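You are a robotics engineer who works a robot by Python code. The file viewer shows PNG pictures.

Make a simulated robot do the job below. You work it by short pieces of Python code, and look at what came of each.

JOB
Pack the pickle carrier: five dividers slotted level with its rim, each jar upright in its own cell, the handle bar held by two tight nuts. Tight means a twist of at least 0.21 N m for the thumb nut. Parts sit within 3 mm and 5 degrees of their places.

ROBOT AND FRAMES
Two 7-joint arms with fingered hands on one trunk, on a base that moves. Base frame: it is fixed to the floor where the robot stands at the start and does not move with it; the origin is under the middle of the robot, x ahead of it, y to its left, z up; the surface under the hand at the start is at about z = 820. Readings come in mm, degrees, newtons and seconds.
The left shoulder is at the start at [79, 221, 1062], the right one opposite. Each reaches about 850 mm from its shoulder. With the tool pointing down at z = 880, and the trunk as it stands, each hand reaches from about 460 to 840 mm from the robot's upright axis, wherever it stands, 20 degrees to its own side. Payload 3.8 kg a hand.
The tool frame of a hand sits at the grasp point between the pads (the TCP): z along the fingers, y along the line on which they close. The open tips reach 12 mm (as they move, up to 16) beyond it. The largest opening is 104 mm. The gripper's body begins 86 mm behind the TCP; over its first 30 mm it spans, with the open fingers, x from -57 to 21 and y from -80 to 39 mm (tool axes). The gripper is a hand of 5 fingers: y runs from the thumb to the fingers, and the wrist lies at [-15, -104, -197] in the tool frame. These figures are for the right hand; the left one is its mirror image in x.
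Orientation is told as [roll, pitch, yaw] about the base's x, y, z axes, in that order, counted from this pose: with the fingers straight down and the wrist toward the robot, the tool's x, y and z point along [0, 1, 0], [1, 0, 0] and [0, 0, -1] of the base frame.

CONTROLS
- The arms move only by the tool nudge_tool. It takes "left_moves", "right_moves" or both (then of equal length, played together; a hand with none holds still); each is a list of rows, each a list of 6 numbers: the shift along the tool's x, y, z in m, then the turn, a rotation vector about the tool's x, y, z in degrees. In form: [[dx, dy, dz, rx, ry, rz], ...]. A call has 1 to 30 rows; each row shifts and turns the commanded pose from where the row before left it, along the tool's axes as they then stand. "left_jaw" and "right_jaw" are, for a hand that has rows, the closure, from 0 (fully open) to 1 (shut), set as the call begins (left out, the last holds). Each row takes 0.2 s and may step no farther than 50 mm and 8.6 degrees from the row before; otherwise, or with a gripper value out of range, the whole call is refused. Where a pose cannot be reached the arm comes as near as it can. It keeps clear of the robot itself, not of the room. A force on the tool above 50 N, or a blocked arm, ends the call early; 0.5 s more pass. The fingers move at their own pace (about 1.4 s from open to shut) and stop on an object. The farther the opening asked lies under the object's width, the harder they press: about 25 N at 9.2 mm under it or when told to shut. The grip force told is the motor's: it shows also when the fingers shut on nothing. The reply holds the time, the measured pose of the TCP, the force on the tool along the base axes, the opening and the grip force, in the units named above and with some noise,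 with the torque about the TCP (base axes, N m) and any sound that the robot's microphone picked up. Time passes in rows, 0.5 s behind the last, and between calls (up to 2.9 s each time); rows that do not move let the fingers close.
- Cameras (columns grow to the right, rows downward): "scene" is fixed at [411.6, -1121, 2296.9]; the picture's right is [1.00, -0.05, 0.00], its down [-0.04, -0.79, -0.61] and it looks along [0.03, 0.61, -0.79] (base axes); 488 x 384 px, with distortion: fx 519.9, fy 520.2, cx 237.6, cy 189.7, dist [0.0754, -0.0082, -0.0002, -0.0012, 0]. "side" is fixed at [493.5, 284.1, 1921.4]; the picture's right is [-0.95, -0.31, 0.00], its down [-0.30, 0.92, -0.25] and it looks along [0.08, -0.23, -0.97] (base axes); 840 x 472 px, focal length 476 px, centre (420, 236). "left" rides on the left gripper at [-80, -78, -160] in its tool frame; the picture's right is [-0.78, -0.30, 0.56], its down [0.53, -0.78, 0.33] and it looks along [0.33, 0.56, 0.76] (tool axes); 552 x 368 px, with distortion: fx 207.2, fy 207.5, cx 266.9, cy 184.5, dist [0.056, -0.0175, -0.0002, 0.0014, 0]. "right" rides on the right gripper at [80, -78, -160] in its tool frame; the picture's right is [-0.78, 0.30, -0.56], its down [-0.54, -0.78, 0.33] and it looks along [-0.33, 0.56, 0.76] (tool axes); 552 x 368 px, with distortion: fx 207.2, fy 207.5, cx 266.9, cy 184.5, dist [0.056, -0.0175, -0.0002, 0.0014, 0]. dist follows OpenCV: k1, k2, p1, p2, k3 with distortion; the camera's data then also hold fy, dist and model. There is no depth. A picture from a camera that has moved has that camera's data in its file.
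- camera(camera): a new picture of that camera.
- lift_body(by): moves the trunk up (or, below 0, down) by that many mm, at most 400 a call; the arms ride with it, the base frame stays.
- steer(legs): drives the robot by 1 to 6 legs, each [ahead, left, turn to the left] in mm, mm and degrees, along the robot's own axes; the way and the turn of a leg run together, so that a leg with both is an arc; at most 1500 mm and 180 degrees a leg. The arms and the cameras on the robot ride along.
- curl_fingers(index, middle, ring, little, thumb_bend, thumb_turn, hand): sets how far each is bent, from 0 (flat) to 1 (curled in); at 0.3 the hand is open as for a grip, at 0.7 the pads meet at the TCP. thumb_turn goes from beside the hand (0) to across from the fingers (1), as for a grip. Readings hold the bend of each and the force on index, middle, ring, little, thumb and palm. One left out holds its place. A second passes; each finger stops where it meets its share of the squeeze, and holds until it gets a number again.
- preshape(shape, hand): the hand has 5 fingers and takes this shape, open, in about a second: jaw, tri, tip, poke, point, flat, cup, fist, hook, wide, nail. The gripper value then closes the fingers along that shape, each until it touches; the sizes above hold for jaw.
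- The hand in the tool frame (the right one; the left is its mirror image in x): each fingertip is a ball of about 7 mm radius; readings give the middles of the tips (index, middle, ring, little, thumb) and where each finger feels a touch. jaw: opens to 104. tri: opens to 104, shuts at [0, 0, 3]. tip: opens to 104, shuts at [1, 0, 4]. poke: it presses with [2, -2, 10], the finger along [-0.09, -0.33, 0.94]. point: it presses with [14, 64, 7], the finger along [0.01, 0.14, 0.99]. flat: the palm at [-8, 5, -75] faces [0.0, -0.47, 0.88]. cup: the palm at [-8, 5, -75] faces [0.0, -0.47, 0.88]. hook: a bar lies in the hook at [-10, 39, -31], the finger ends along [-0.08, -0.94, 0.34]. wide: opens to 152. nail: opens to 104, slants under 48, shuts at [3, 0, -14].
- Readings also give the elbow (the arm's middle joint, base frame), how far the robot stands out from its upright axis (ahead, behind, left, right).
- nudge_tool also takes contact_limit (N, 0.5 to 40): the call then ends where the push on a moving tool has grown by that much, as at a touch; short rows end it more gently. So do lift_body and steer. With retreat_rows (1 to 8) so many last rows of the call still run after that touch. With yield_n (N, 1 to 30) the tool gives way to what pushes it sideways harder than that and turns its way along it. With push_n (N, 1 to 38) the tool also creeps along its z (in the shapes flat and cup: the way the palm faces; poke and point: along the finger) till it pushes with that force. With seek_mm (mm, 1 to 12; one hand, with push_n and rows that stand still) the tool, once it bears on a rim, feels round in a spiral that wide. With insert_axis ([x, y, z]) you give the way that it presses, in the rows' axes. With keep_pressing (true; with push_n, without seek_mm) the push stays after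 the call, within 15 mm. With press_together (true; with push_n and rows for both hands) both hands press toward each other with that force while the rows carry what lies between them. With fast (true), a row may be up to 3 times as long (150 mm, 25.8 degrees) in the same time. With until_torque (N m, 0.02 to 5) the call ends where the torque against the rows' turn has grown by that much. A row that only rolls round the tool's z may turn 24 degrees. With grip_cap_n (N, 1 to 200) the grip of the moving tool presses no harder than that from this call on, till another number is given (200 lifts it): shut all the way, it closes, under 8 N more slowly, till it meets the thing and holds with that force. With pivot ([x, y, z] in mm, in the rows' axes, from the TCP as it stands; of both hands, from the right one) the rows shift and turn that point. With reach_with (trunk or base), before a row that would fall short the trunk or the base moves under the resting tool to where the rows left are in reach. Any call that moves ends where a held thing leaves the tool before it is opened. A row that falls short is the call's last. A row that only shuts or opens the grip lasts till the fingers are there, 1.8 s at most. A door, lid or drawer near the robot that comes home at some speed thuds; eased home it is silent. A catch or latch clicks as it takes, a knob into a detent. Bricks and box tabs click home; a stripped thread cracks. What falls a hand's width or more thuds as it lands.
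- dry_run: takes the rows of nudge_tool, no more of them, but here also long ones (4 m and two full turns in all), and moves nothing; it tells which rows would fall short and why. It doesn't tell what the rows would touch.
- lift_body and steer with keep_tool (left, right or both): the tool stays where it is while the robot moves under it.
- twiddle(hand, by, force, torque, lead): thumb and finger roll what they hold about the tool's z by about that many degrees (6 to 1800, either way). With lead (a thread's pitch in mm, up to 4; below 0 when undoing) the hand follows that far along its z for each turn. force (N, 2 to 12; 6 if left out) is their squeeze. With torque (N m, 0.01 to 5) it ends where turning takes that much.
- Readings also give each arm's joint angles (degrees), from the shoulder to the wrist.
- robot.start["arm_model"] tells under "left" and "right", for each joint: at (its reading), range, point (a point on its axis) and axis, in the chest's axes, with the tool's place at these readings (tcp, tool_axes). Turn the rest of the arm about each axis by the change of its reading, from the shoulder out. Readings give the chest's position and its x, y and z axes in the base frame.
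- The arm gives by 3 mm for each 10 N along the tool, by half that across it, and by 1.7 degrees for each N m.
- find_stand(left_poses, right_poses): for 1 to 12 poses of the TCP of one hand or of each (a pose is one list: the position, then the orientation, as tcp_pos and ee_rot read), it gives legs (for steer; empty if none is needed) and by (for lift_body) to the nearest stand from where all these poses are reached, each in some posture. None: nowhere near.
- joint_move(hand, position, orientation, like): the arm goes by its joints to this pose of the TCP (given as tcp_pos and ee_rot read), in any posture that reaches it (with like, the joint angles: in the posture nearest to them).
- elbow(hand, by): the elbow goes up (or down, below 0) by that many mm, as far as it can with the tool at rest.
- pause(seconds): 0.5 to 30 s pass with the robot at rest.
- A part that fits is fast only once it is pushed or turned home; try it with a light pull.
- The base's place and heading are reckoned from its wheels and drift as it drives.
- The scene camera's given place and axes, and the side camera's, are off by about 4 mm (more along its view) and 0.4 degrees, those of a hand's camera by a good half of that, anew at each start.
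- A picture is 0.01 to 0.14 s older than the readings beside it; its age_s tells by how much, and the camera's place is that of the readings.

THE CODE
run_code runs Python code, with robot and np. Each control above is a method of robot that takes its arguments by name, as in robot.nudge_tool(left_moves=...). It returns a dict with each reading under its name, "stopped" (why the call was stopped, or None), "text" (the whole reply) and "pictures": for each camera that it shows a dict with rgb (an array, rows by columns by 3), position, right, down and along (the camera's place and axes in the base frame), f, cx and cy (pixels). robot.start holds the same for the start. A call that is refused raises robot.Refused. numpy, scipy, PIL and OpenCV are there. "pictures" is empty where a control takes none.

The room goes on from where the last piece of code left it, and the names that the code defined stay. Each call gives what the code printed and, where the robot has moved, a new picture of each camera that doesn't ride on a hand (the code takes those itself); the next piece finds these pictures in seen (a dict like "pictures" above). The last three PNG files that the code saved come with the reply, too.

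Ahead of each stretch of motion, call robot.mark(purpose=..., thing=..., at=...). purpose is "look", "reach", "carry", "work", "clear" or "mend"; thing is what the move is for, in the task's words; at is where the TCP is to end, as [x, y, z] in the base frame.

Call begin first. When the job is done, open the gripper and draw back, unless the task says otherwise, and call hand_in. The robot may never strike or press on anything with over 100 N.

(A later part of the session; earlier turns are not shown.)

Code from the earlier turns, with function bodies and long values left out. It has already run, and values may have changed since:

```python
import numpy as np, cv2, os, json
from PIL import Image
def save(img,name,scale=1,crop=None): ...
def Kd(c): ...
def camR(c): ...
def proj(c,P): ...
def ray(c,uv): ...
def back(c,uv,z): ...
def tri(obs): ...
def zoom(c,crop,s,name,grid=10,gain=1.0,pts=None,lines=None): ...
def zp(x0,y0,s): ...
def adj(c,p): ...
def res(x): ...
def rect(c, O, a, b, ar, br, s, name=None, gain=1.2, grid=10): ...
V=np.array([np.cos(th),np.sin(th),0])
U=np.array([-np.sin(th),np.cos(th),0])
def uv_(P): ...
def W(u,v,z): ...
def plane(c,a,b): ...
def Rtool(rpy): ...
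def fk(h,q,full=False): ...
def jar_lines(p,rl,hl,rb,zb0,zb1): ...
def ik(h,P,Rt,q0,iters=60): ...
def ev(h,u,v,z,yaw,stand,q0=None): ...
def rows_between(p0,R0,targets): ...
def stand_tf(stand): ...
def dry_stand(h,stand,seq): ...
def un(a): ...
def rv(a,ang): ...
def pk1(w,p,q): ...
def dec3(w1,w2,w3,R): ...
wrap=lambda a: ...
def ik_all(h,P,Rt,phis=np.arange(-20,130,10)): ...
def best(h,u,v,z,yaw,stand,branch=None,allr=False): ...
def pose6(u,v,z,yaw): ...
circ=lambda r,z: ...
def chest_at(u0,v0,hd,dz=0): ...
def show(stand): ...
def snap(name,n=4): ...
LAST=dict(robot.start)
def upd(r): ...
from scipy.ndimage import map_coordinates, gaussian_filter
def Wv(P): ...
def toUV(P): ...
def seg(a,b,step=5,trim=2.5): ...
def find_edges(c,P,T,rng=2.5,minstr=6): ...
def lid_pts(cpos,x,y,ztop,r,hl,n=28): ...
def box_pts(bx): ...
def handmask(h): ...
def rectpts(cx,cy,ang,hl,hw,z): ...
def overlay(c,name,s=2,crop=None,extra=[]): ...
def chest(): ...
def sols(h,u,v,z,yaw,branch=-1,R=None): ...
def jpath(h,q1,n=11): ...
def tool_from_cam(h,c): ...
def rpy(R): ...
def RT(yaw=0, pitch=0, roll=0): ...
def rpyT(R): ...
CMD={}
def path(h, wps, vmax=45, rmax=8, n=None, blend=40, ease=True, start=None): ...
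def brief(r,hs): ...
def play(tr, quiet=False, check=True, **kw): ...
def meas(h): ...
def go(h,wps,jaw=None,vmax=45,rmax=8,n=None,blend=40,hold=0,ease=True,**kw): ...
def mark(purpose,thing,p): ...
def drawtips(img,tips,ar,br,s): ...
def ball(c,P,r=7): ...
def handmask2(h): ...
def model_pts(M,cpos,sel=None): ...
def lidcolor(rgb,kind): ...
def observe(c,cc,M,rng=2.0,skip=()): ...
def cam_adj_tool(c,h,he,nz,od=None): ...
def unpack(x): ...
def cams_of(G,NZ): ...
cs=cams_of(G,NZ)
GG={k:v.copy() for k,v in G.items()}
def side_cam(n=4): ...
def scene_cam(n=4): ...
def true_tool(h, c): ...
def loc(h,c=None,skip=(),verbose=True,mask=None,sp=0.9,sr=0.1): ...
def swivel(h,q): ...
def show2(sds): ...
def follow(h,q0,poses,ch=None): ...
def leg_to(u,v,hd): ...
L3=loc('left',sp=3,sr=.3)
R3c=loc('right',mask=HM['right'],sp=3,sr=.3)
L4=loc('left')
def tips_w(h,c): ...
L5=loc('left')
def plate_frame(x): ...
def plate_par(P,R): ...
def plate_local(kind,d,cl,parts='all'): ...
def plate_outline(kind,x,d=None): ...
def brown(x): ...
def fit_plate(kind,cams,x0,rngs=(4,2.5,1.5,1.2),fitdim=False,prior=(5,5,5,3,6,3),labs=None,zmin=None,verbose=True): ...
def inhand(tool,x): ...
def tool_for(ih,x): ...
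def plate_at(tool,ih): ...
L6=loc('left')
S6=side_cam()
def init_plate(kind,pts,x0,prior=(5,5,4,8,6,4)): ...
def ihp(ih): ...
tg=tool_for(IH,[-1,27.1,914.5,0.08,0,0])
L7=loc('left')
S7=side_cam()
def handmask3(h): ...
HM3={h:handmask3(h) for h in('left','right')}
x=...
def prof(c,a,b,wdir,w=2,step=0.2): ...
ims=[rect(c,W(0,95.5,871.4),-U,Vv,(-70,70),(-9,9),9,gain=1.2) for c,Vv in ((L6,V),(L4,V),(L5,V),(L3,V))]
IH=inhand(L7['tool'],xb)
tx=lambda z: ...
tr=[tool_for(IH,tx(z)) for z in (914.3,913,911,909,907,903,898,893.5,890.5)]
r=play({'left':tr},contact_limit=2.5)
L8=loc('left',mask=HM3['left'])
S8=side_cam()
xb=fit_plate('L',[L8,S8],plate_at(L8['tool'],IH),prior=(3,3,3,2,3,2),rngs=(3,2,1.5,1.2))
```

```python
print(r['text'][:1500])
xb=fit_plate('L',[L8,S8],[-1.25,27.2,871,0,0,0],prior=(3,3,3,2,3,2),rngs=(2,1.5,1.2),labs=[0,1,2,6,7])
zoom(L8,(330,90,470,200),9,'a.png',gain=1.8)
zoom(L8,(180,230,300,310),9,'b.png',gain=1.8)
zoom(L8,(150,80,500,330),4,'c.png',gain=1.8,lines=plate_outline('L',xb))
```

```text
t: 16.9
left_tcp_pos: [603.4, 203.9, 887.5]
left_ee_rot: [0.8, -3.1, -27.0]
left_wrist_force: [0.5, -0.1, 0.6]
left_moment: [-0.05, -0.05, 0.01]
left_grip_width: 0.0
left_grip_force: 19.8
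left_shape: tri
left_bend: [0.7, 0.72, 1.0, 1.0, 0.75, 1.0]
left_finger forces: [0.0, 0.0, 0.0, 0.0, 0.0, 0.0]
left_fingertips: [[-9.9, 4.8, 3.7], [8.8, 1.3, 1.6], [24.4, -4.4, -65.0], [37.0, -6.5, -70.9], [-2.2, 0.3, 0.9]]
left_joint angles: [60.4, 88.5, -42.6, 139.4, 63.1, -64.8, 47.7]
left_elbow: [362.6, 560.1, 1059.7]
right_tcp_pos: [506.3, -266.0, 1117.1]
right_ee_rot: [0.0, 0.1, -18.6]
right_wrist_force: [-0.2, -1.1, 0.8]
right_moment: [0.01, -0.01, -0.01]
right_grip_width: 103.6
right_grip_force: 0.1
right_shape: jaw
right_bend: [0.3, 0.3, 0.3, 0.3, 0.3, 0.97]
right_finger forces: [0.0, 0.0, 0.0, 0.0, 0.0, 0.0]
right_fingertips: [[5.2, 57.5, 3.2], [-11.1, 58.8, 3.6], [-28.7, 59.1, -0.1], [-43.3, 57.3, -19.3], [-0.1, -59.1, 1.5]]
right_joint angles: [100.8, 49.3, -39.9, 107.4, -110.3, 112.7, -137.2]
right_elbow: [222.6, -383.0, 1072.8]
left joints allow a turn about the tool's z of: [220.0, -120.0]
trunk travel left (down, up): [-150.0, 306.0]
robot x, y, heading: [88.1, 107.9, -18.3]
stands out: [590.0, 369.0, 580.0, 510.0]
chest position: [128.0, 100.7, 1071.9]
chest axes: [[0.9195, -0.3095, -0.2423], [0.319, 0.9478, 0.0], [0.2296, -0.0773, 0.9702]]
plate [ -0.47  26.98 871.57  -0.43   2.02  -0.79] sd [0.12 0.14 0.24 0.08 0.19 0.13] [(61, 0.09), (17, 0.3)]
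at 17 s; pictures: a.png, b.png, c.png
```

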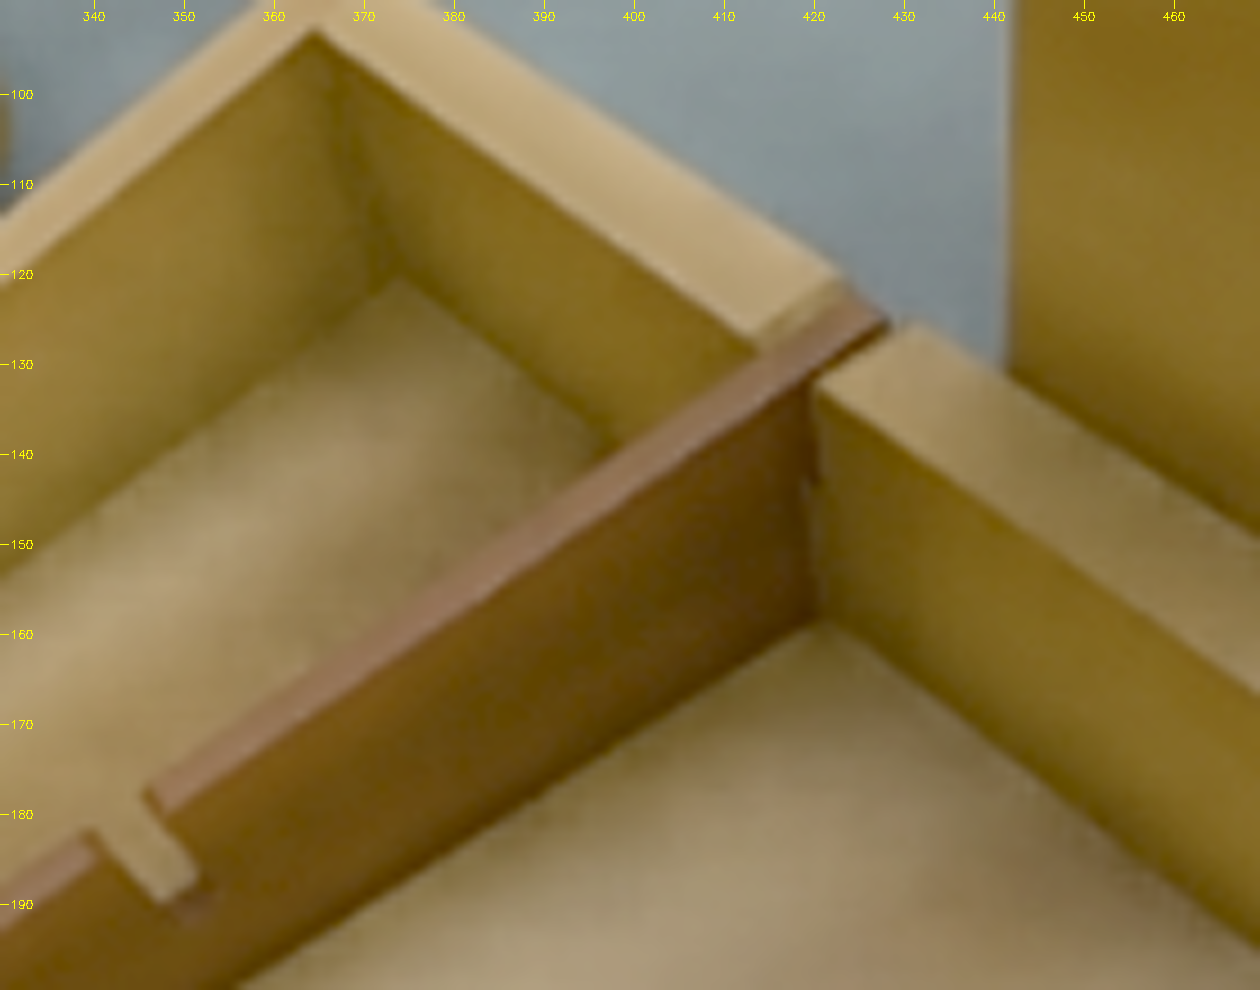

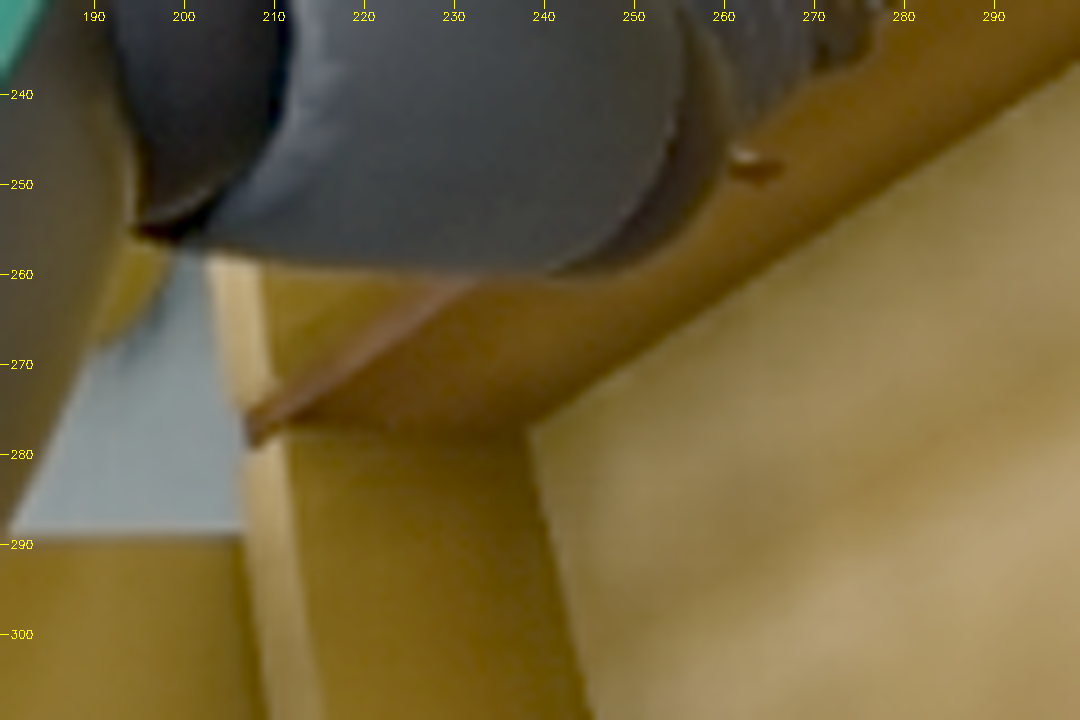

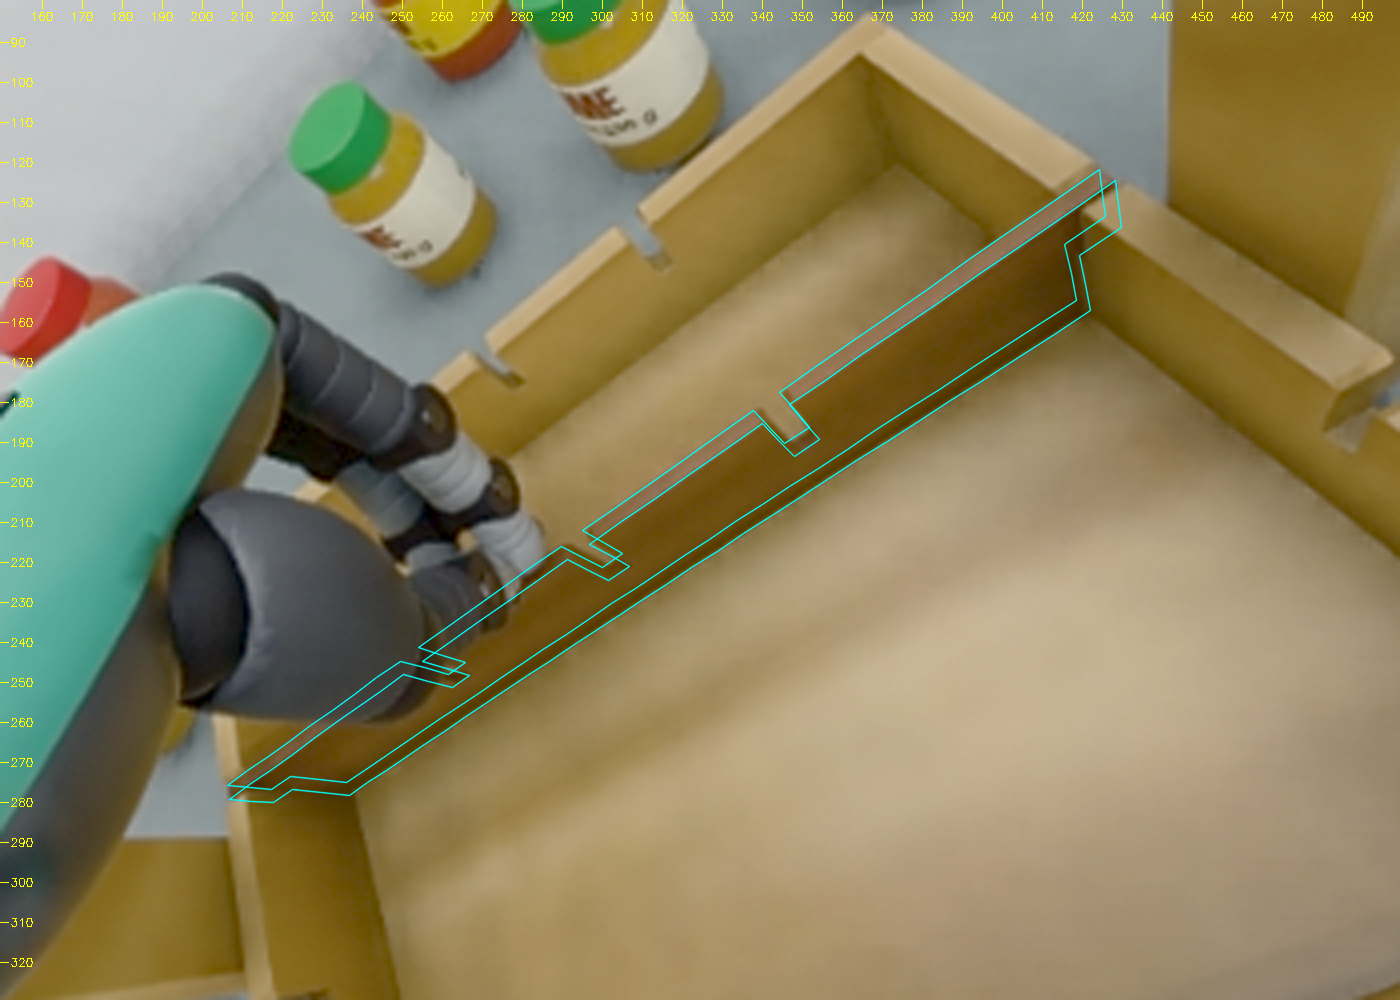

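```python
CMD['left']=list(L8['tool'])
pk=W(190,120,990)
mark('clear','long divider',pk)
r=go('left',[(W(20,35,935),RT(-4,-2)),(W(100,110,1000),RT()),(pk,RT())],jaw=0.5,blend=[30,40])
print(r['stands out'])
def jdev(h,q1,q0=None):
    cp,cr=chest(); q0=np.array(LAST[h+'_joint angles'] if q0 is None else q0); Ps=np.array([cp+cr@fk(h,q0+(np.array(q1)-q0)*t)[0] for t in np.linspace(0,1,31)])
    a,b=Ps[0],Ps[-1]; t=np.clip((Ps-a)@(b-a)/((b-a)@(b-a)),0,1); d=np.linalg.norm(Ps-(a+t[:,None]*(b-a)),axis=1)
    X=toUV(Ps); return round(d.max()),'vmax',round(X[:,1].max()),'zmin',round(X[:,2].min()),'zmax',round(X[:,2].max())
for tg in [(-238,230,960,0),(-238,300,930,0),(-300,150,960,0)]:
    for s_ in sols('right',*tg)[2::3]: print(tg,s_[0],s_[1],jdev('right',s_[1]))
```

```text
left t 19.1 tcp [189.9 120.  989.8] cmd [190. 120. 990.] rot [ 0.2  0.1 -0. ] F [0.2, -1.0, -0.6] M [-0.01, 0.0, -0.02] w 52.3 g 0.2 ff [0.0, 0.1, 0.0, 0.1, 0.0, 0.0] 
   q [76.0, 75.1, -36.3, 97.4, 77.3, -81.1, 12.7] elbow [ 248.3 -273.4 1041.5] stopped None
   extra {"left joints allow a turn about the tool's z of": [90.0, -140.0]}
[631.0, 369.0, 565.0, 510.0]
(-238, 230, 960, 0) 30 [75, -4, -29, 82, 7, -106, 33] (373, 'vmax', 342, 'zmin', 960, 'zmax', 1434)
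(-238, 230, 960, 0) 60 [89, 12, -52, 82, 34, -99, 51] (363, 'vmax', 339, 'zmin', 967, 'zmax', 1402)
(-238, 230, 960, 0) 90 [108, 21, -80, 82, 59, -86, 63] (356, 'vmax', 322, 'zmin', 956, 'zmax', 1357)
(-238, 230, 960, 0) 120 [130, 19, -109, 82, 81, -68, 70] (355, 'vmax', 283, 'zmin', 962, 'zmax', 1306)
(-238, 300, 930, 0) 20 [79, -10, -21, 60, -1, -91, 26] (375, 'vmax', 407, 'zmin', 924, 'zmax', 1439)
(-238, 300, 930, 0) 50 [88, 3, -46, 60, 26, -88, 40] (364, 'vmax', 406, 'zmin', 927, 'zmax', 1397)
(-238, 300, 930, 0) 80 [102, 11, -73, 60, 51, -79, 51] (351, 'vmax', 394, 'zmin', 934, 'zmax', 1353)
(-238, 300, 930, 0) 110 [118, 12, -102, 60, 76, -67, 58] (342, 'vmax', 370, 'zmin', 932, 'zmax', 1297)
(-300, 150, 960, 0) 70 [88, 31, -56, 109, 47, -104, 62] (348, 'vmax', 261, 'zmin', 961, 'zmax', 1385)
(-300, 150, 960, 0) 100 [118, 39, -90, 109, 68, -85, 74] (355, 'vmax', 232, 'zmin', 956, 'zmax', 1338)
(-300, 150, 960, 0) 110 [-51, 142, 78, 109, 74, -77, 77] (266, 'vmax', 270, 'zmin', 958, 'zmax', 1351)
at 19 s; pictures: scene, side
```

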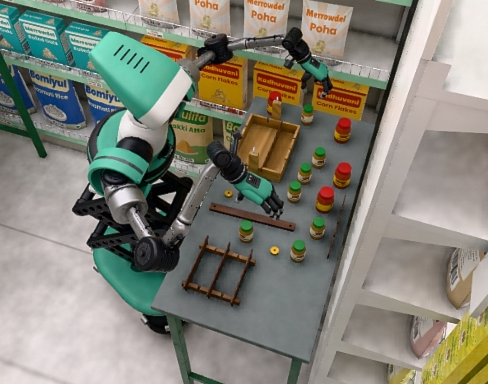

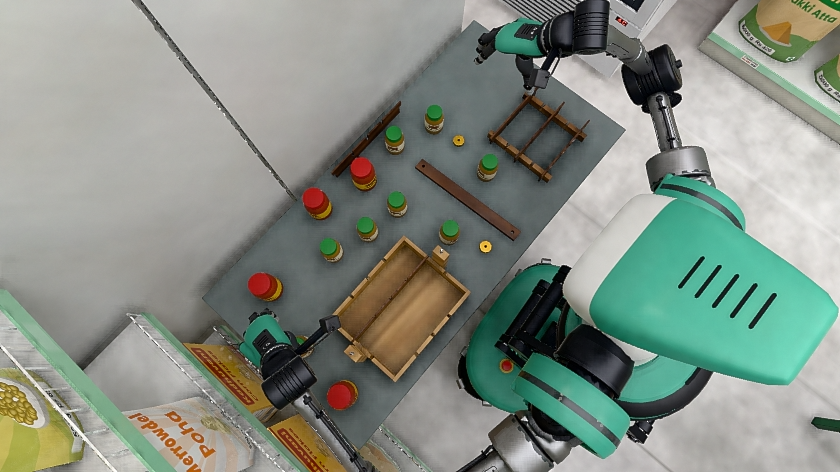

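```python
for c in (R3c,):
    pass
S9=side_cam(); C9=scene_cam()
xLB=fit_plate('L',[cs[4],cs[6],R3c,L3,S9,C9],[-256,333.5,860.5,-0.3,0,0],prior=(2,2,0.5,1,0.5,0.2),rngs=(1.5,1.2),labs=[1,2,3,4,6,7])
Rg=RT(xLB[3],-10); g=np.array([xLB[0]+22,xLB[1]-1.5])
mark('reach','long divider by the wall',W(*g,850.5))
r=upd(robot.preshape(shape='tri',hand='right'))
r=go('right',[(W(-270,270,990),RT(1,-7)),(W(g[0],g[1]-4,930),Rg),(W(g[0],g[1]-2,885),Rg)],jaw=0.85,blend=[60,25])
print(r['right_fingertips'])
R4=loc('right'); t=tips_w('right',R4); print(np.round(toUV(t),1))
x=fit_plate('L',[R4],xLB,prior=(2,2,0.3,1,0.5,0.2),rngs=(2,1.5,1.2))
zoom(R4,(60,60,380,330),4,'a.png',gain=1.8,lines=[ball(R4,t[i]) for i in(0,1,4)]+plate_outline('L',xLB)+[Wv([(-400,363,820),(-100,363,820)])])
```

```text
plate [-256.27  332.76  861.7     0.47    0.66    0.03] sd [0.25 0.22 0.24 0.12 0.32 0.12] [(38, 0.12), (45, 0.14), (46, 0.29), (10, 0.09), (49, 0.7), (20, 0.69)]
right t 23.3 tcp [-232.3  329.8  883.9] cmd [-234.3  329.3  885. ] rot [ -0.2 -10.    0.5] F [0.1, 0.3, -0.1] M [-0.01, 0.0, 0.0] w 14.8 g 0.0 ff [0.0, 0.0, 0.0, 0.0, 0.0, 0.0] 
   q [95.5, 12.5, -76.0, 63.2, -141.3, 68.9, -122.6] elbow [-494.2  -28.9 1027.9] stopped None
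   extra {"right joints allow a turn about the tool's z of": [50.0, -30.0]}
[[9.2, 15.2, 3.0], [-8.4, 14.6, 4.1], [-25.2, -6.0, -55.4], [-35.9, -8.0, -62.9], [-0.1, -16.2, 2.6]]
right n 27 nz [ 0.94  0.36 -0.68 -0.   -0.01  0.08] true tcp [-233.4  331.   883.4] [-0.04 -9.98  0.52] cmd [-234.3  329.3  885. ] [ -0.   -10.     0.47] true-cmd [ 0.9  1.8 -1.6]
[[-224.   346.4  883. ]
 [-241.6  346.2  881.9]
 [-258.7  315.7  936.9]
 [-269.4  312.6  944. ]
 [-233.6  315.5  878. ]]
plate [-257.79  334.69  861.28    0.67    0.16    0.23] sd [0.1  0.16 0.25 0.08 0.39 0.14] [(50, 0.13)]
at 23 s; pictures: scene, side, a.png
```

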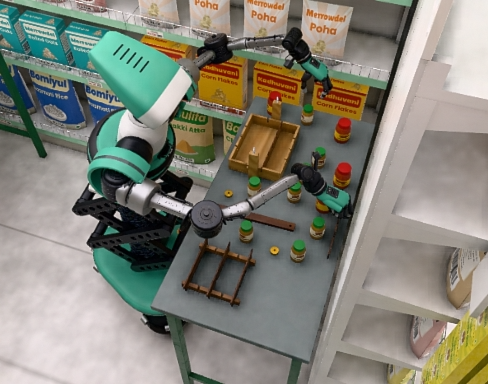

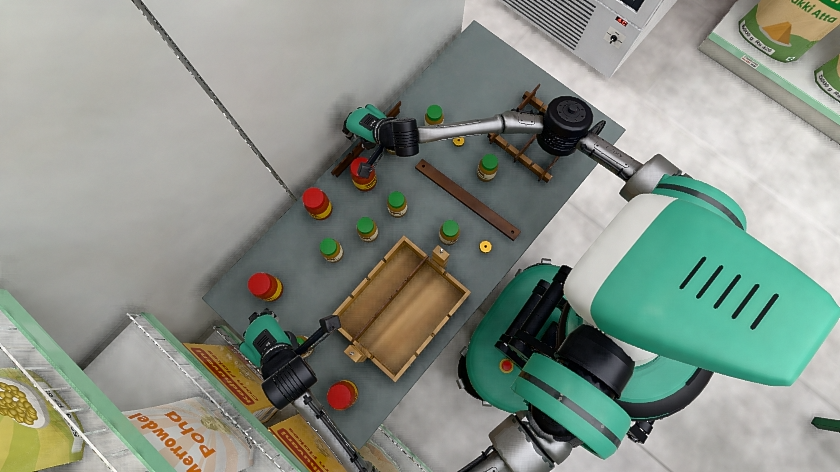

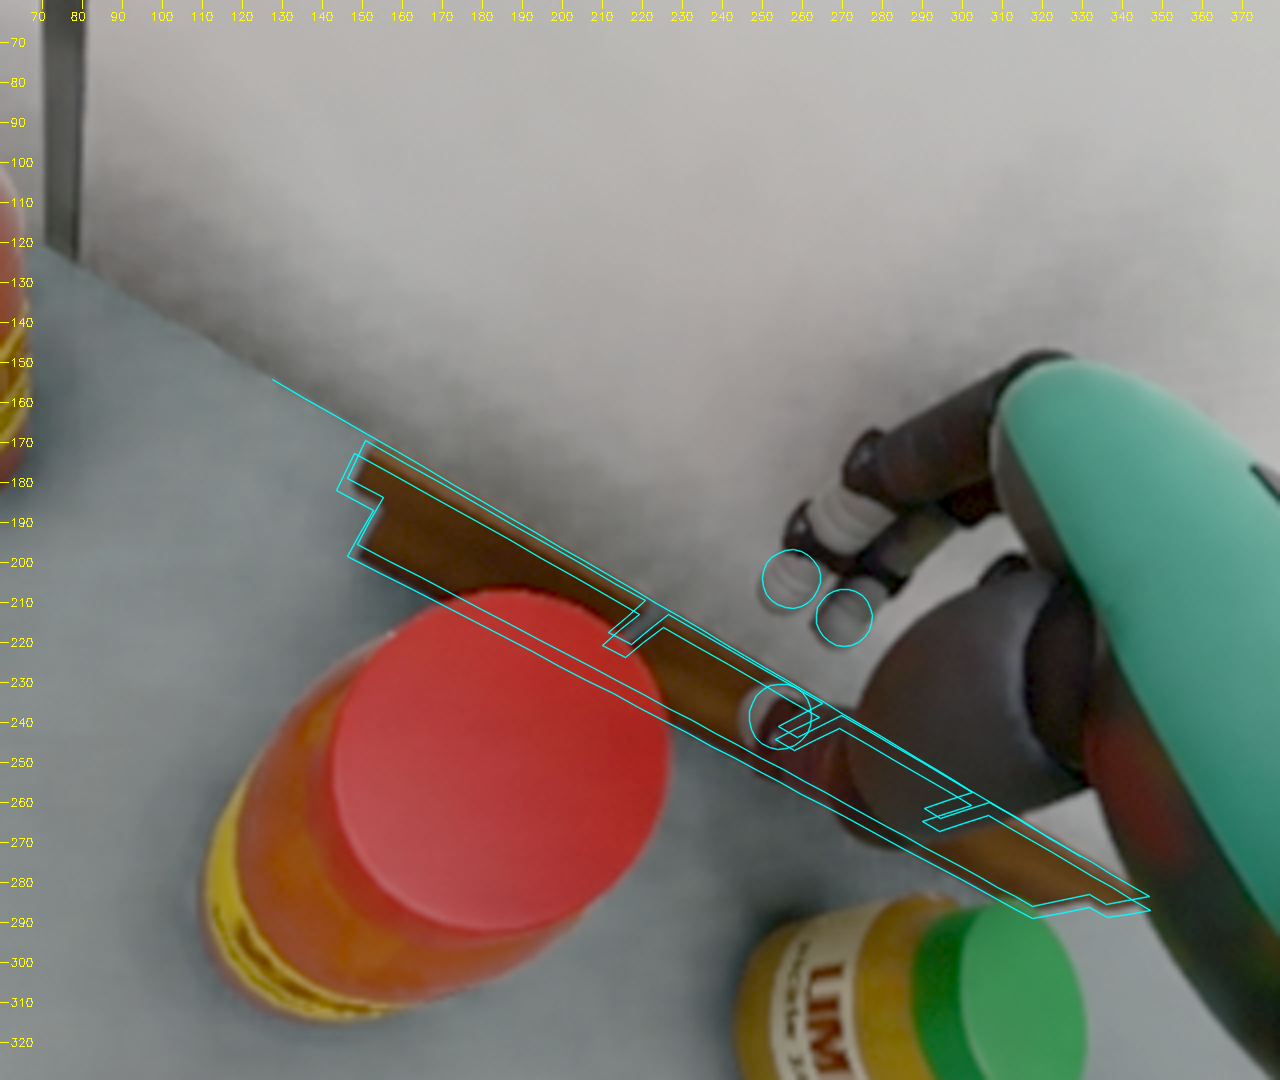

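```python
CMD['right']=list(R4['tool']); Rg=RT(0.6,-10)
r=go('right',[(W(-235.5,333.3,872),Rg),(W(-235.5,333.3,851.5),Rg)],blend=3,vmax=6,contact_limit=3)
if r['stopped'] is None:
    r=play({'right':[tuple(CMD['right'])]},right_jaw=1.0,grip_cap_n=10); print(r['right_fingertips'])
R5=loc('right',mask=HM3['right']); t=tips_w('right',R5); print(np.round(toUV(t),1))
xa=fit_plate('L',[R5],[-257.8,333,861.5,0.6,-7,0],prior=(2,3,1,3,6,1),rngs=(4,3,2,1.5,1.2)); print(ihp(inhand(R5['tool'],xa)))
zoom(R5,(60,60,380,330),4,'a.png',gain=1.8,lines=[ball(R5,t[i]) for i in(0,1,4)]+plate_outline('L',xa))
```

```text
right t 25.3 tcp [-235.7  329.5  852.8] cmd [-235.5  333.3  851.5] rot [ -0.1 -10.    0.5] F [-0.5, 0.6, 0.1] M [0.02, 0.01, 0.01] w 14.8 g 0.0 ff [0.0, 0.1, 0.0, 0.0, 0.0, 0.0] 
   q [93.1, 12.9, -77.6, 63.0, -142.9, 66.2, -120.9] elbow [-494.5  -31.4 1014.6] stopped None
   extra {"right joints allow a turn about the tool's z of": [50.0, -30.0]}
right t 26.5 tcp [-235.6  329.7  852.9] cmd [-235.5  333.3  851.5] rot [ -0.2 -10.    0.5] F [-0.5, 0.7, 0.6] M [0.01, 0.02, 0.01] w 0.9 g 10.2 ff [4.6, 5.0, 0.0, 0.0, 9.6, 0.0] 
   q [93.1, 12.9, -77.6, 63.0, -142.9, 66.3, -120.9] elbow [-494.5  -31.4 1014.6] stopped None
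   extra {'left_mean force': [0.08, -0.19, 0.02], 'right_mean force': [-0.07, -0.2, 0.39], 'right_touch': [[8.8, 1.8, 3.2], [-9.3, 2.2, 3.3], None, None, [-0.3, -1.6, 2.6]], "right joints allow a turn about the tool's z of": [50.0, -30.0]}
[[9.7, 7.0, 3.8], [-8.5, 6.9, 3.9], [-24.2, -7.0, -58.3], [-36.2, -7.8, -64.6], [-0.3, -8.3, 2.8]]
right n 20 nz [ 1.03 -0.32 -0.7  -0.   -0.02  0.06] true tcp [-236.3  331.9  853.1] [ -0.1  -10.05   0.41] cmd [-235.5  333.3  851.5] [  0.  -10.    0.6] true-cmd [-0.8 -1.4  1.6]
[[-226.5  339.4  850.6]
 [-244.7  339.5  850.5]
 [-260.5  315.   909.4]
 [-272.5  313.2  915.5]
 [-236.6  324.3  848.9]]
plate [-258.02  330.45  861.26    0.19   -3.92    0.  ] sd [0.14 0.44 0.56 0.2  0.38 0.27] [(36, 0.1)]
[-21.74  -0.2    8.23  -0.21   6.12   0.07]
at 26 s; pictures: scene, side, a.png
```

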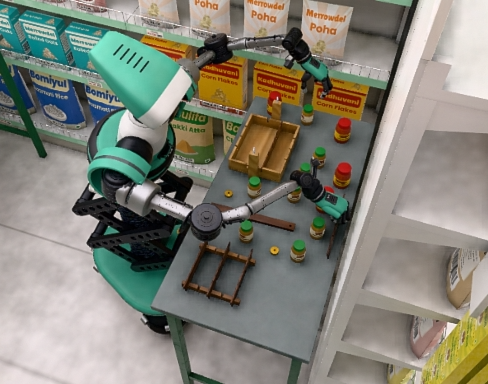

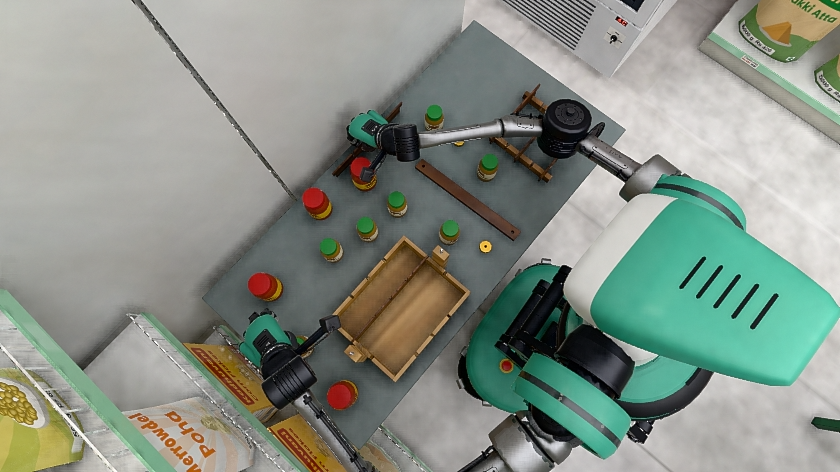

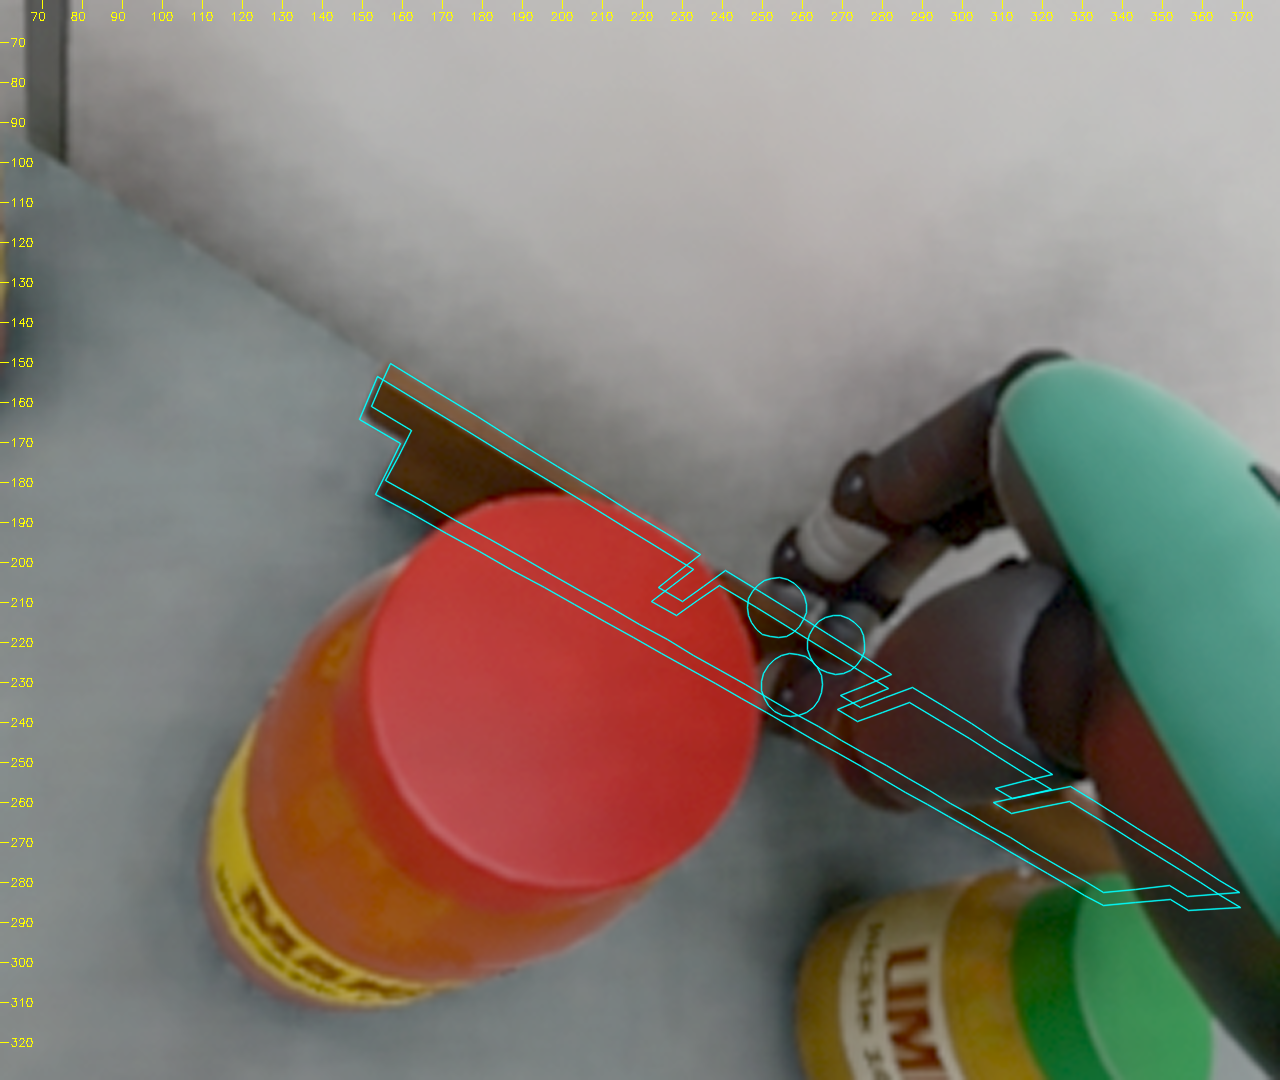

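```python
IH=inhand(R5['tool'],xa); CMD['right']=list(R5['tool'])
def dry(h,wps,**kw):
    t=path(h,wps,**kw); rows=[[float(x) for x in row] for row in rows_between(*CMD[h],t)]
    return len(rows),robot.dry_run(**{h+'_moves':rows})['text'].split('\n')[0]
wp=[(CMD['right'][0]+[0,0,40],CMD['right'][1]),tool_for(IH,[-256,322,975,0,-3,0]),tool_for(IH,[-30,120,990,12,0,0]),tool_for(IH,[-1,-31,985,0,0,0]),tool_for(IH,[-1.3,-27,915,0,0,0]),tool_for(IH,[-1.3,-27,871,0,0,0])]
print(dry('right',wp))
for z in(985,915,871):
    p,R=tool_for(IH,[-1.3,-27,z,0,0,0]); print(uv_(p),rpyT(R),sols('right',*toUV(p)[0],0,branch=1,R=R))
```

```text
(17, 'right hand would fall short: row 15 (row 15: joint 2 at its end (1 is at the shoulder); short by 28.0 mm and 0.0 degrees; another posture of the arm reaches the last pose; with reach_with the robot looks for a place from which the rows are in reach)')
[ 20.4 -26.  976.8] [-0.08992712 -6.12181269  0.21568841] []
[ 20.4 -26.  906.8] [-0.08992712 -6.12181269  0.21568841] []
[ 20.4 -26.  862.8] [-0.08992712 -6.12181269  0.21568841] []
at 26 s; pictures: scene, side
```

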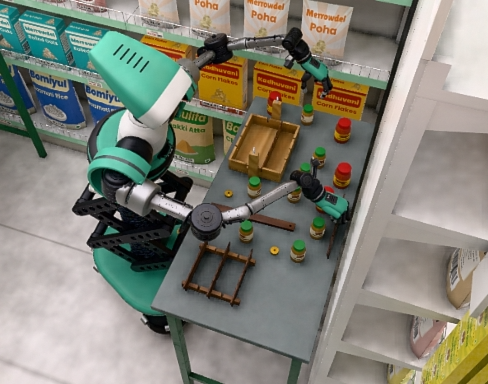

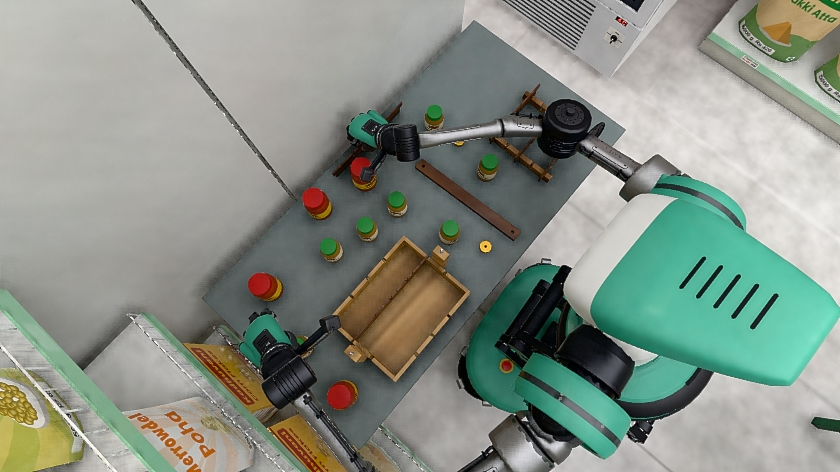

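```python
mark('carry','long divider',tool_for(IH,[-1.3,-27,871.4,0,0,0])[0])
r=go('right',[(CMD['right'][0]+[0,0,40],CMD['right'][1]),tool_for(IH,[-256,326,935,0,-3,0]),tool_for(IH,[-240,305,985,0,-2,0])],blend=[15,20],vmax=35)
print(r['right_fingertips'])
lg=leg_to(-222,-480,8); print(lg)
r=upd(robot.steer(legs=[lg],keep_tool='left')); brief(r,['left','right'])
print(r['right_fingertips'],r['stands out'],uv_(r['robot x, y, heading'][:2]+[0]),r['robot x, y, heading'])
R6=loc('right',mask=HM3['right'],sp=3,sr=.3); L9=loc('left',sp=3,sr=.3)
S9=side_cam()
xa=fit_plate('L',[R6,S9],plate_at(R6['tool'],IH),prior=(2,3,2,3,6,2),rngs=(4,3,2,1.5,1.2)); print(ihp(inhand(R6['tool'],xa)))
zoom(R6,(0,40,420,368),3,'a.png',gain=1.8,lines=plate_outline('L',xa))
```

```text
right t 28.1 tcp [-217.7  305.7  977.9] cmd [-218.3  306.3  976.8] rot [-0.  -8.3  0.4] F [0.0, -0.7, -0.4] M [0.03, 0.03, -0.02] w 0.8 g 10.1 ff [4.6, 4.6, 0.1, 0.1, 9.2, 0.0] 
   q [104.4, 10.5, -73.2, 64.0, -134.2, 78.7, -125.2] elbow [-482.1  -26.2 1076.1] stopped None
   extra {'right_touch': [[8.9, 1.9, 3.3], [-9.6, 1.7, 3.2], None, None, [0.1, -2.4, 3.0]], "right joints allow a turn about the tool's z of": [50.0, -40.0]}
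[[9.7, 7.0, 3.8], [-8.5, 6.9, 3.9], [-25.4, -5.7, -65.3], [-37.3, -5.4, -70.6], [-0.3, -8.3, 2.8]]
[-61.52890624981195, 52.37733720788907, 3.8000000000000007]
left t 30.6 tcp [188.4 122.  988.5] cmd [190. 120. 990.] rot [0.2 0.  0. ] F [0.5, 0.5, -0.1] M [-0.03, 0.02, 0.02] w 52.3 g 0.0 ff [0.0, 0.0, 0.0, 0.1, 0.0, 0.1] 
   q [87.3, 52.0, -44.5, 83.9, 64.7, -84.4, 13.7] elbow [ 254.2 -267.4 1028.1] stopped None
right t 30.6 tcp [-126.2  233.8  977.3] cmd [-218.3  306.3  976.8] rot [ 0.  -8.1  4.1] F [-0.7, -0.4, -0.6] M [-0.01, 0.01, -0.03] w 0.8 g 10.9 ff [4.6, 4.6, 0.1, 0.1, 9.3, 0.0] 
   q [104.3, 10.4, -73.2, 63.8, -134.2, 78.6, -125.3] elbow [-411.4  -78.8 1078.3] stopped None
   extra {'right_touch': [[9.1, 2.2, 3.3], [-9.2, 2.3, 2.7], None, None, [-0.1, -2.2, 3.5]]}
[[9.7, 7.0, 3.8], [-8.5, 6.9, 3.9], [-25.4, -5.7, -65.3], [-37.3, -5.4, -70.6], [-0.3, -8.3, 2.8]] [763.0, 356.0, 513.0, 322.0] [-218.1 -479.7    0. ] [45.6, 179.1, -14.9]
right n 109 nz [-1.    2.07 -0.35 -0.14 -0.01 -0.05] true tcp [-124.5  235.3  976.5] [-0.05 -8.29  3.99] cmd [-218.3  306.3  976.8] [-0.1  -8.12  0.22] true-cmd [ 93.7 -71.   -0.4]
left n 122 nz [ 0.62  1.82  1.48  0.03  0.25 -0.03] true tcp [188.9 122.3 988.8] [ 0.14  0.21 -0.14] cmd [190. 120. 990.] [0. 0. 0.] true-cmd [-1.1  2.3 -1.2]
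plate [-147.35  236.3   982.21    4.26   -2.28    3.51] sd [0.1  0.2  0.31 0.09 0.28 0.15] [(49, 0.15), (23, 0.16)]
[-22.83   0.22   5.74  -0.24   6.03   3.56]
at 31 s; pictures: scene, side, a.png
```

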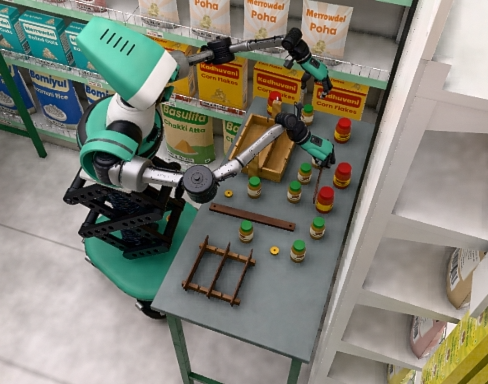

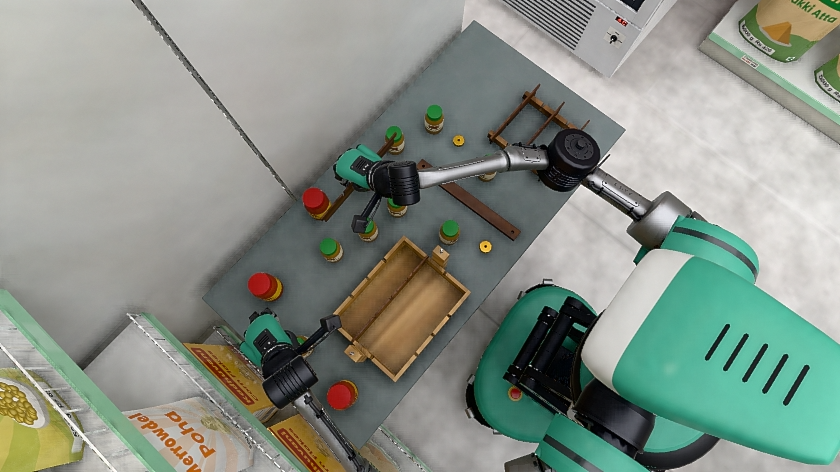

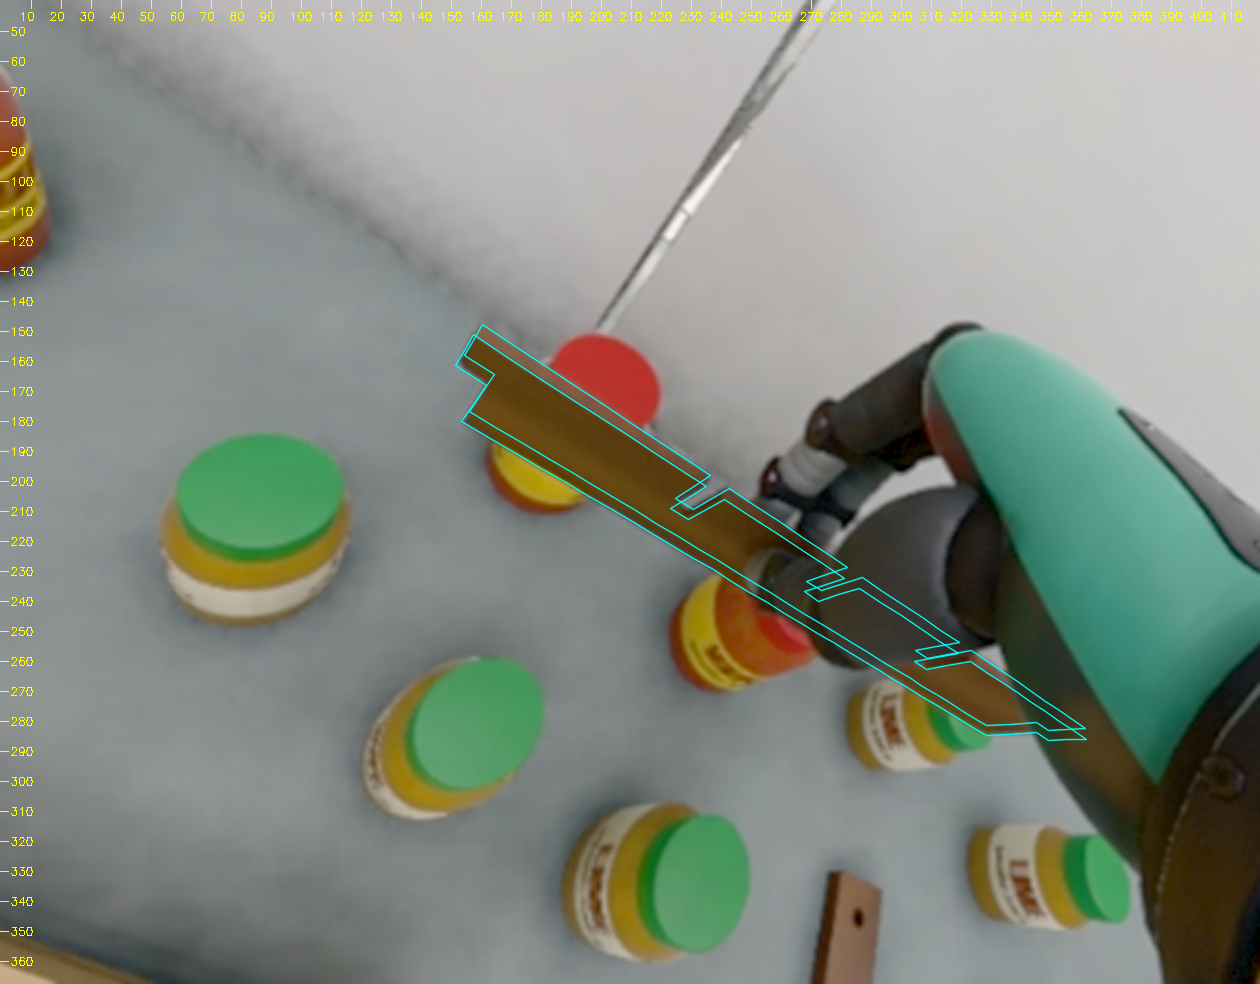

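```python
def set_od(pairs):
    # fold the common part of the picture offsets into the wheel drift
    pass
GG['od']=GG['od']+np.array([-0.2,1.6,-0.04])
IH=inhand(R6['tool'],xa); CMD['right']=list(R6['tool'])
wp=[tool_for(IH,[-15,110,990,17,0,0]),tool_for(IH,[-1,-10,988,17,0,0]),tool_for(IH,[-1,-36,982,3,0,0]),tool_for(IH,[-1.3,-32,950,0,0,0]),tool_for(IH,[-1.3,-28,922,0,0,0])]
r=go('right',wp,blend=[50,12,10,10],vmax=38,rmax=7)
R7=loc('right',mask=HM3['right']); S10=side_cam()
xa=fit_plate('L',[R7,S10],plate_at(R7['tool'],IH),prior=(2,3,2,3,6,3),rngs=(5,4,3,2,1.5,1.2)); print(ihp(inhand(R7['tool'],xa)),r['right_fingertips'])
zoom(R7,(40,60,420,340),3.5,'a.png',gain=1.8,lines=plate_outline('L',xa))
rect(S10,W(0,0,871.4),-U,V,(-160,160),(-115,115),4,'c.png')
```

```text
right t 33.9 tcp [ 18.5 -28.5 915.2] cmd [ 21.1 -27.6 914.9] rot [-3.5 -6.   0.2] F [-0.1, 0.2, -0.6] M [0.0, 0.01, -0.01] w 0.8 g 10.2 ff [4.5, 5.0, 0.0, 0.1, 9.3, 0.0] 
   q [116.3, -9.7, -93.3, 86.6, -119.0, 98.0, -79.5] elbow [-312.  -109.1 1120.6] stopped None
   extra {'right_touch': [[8.7, 1.9, 2.7], [-8.1, 1.6, 2.7], None, None, [-0.3, -2.2, 3.3]], "right joints allow a turn about the tool's z of": [30.0, -80.0]}
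right n 217 nz [-0.5   0.92  0.06 -0.01 -0.07  0.01] true tcp [ 20.7 -28.8 914.8] [-3.43 -6.12  0.18] cmd [ 21.1 -27.6 914.9] [-3.58 -6.02  0.24] true-cmd [-0.4 -1.3 -0.1]
plate [ -0.87 -29.78 922.17  -1.01  -1.94  -0.21] sd [0.1  0.17 0.29 0.08 0.4  0.16] [(43, 0.08), (24, 0.1)]
[-21.98  -0.22   6.15  -1.17   4.25   3.1 ] [[9.7, 7.0, 3.8], [-8.1, 6.9, 3.8], [-25.1, -4.0, -64.4], [-37.3, -5.4, -70.6], [-0.3, -8.3, 2.8]]
at 34 s; pictures: scene, side, a.png, c.png
```

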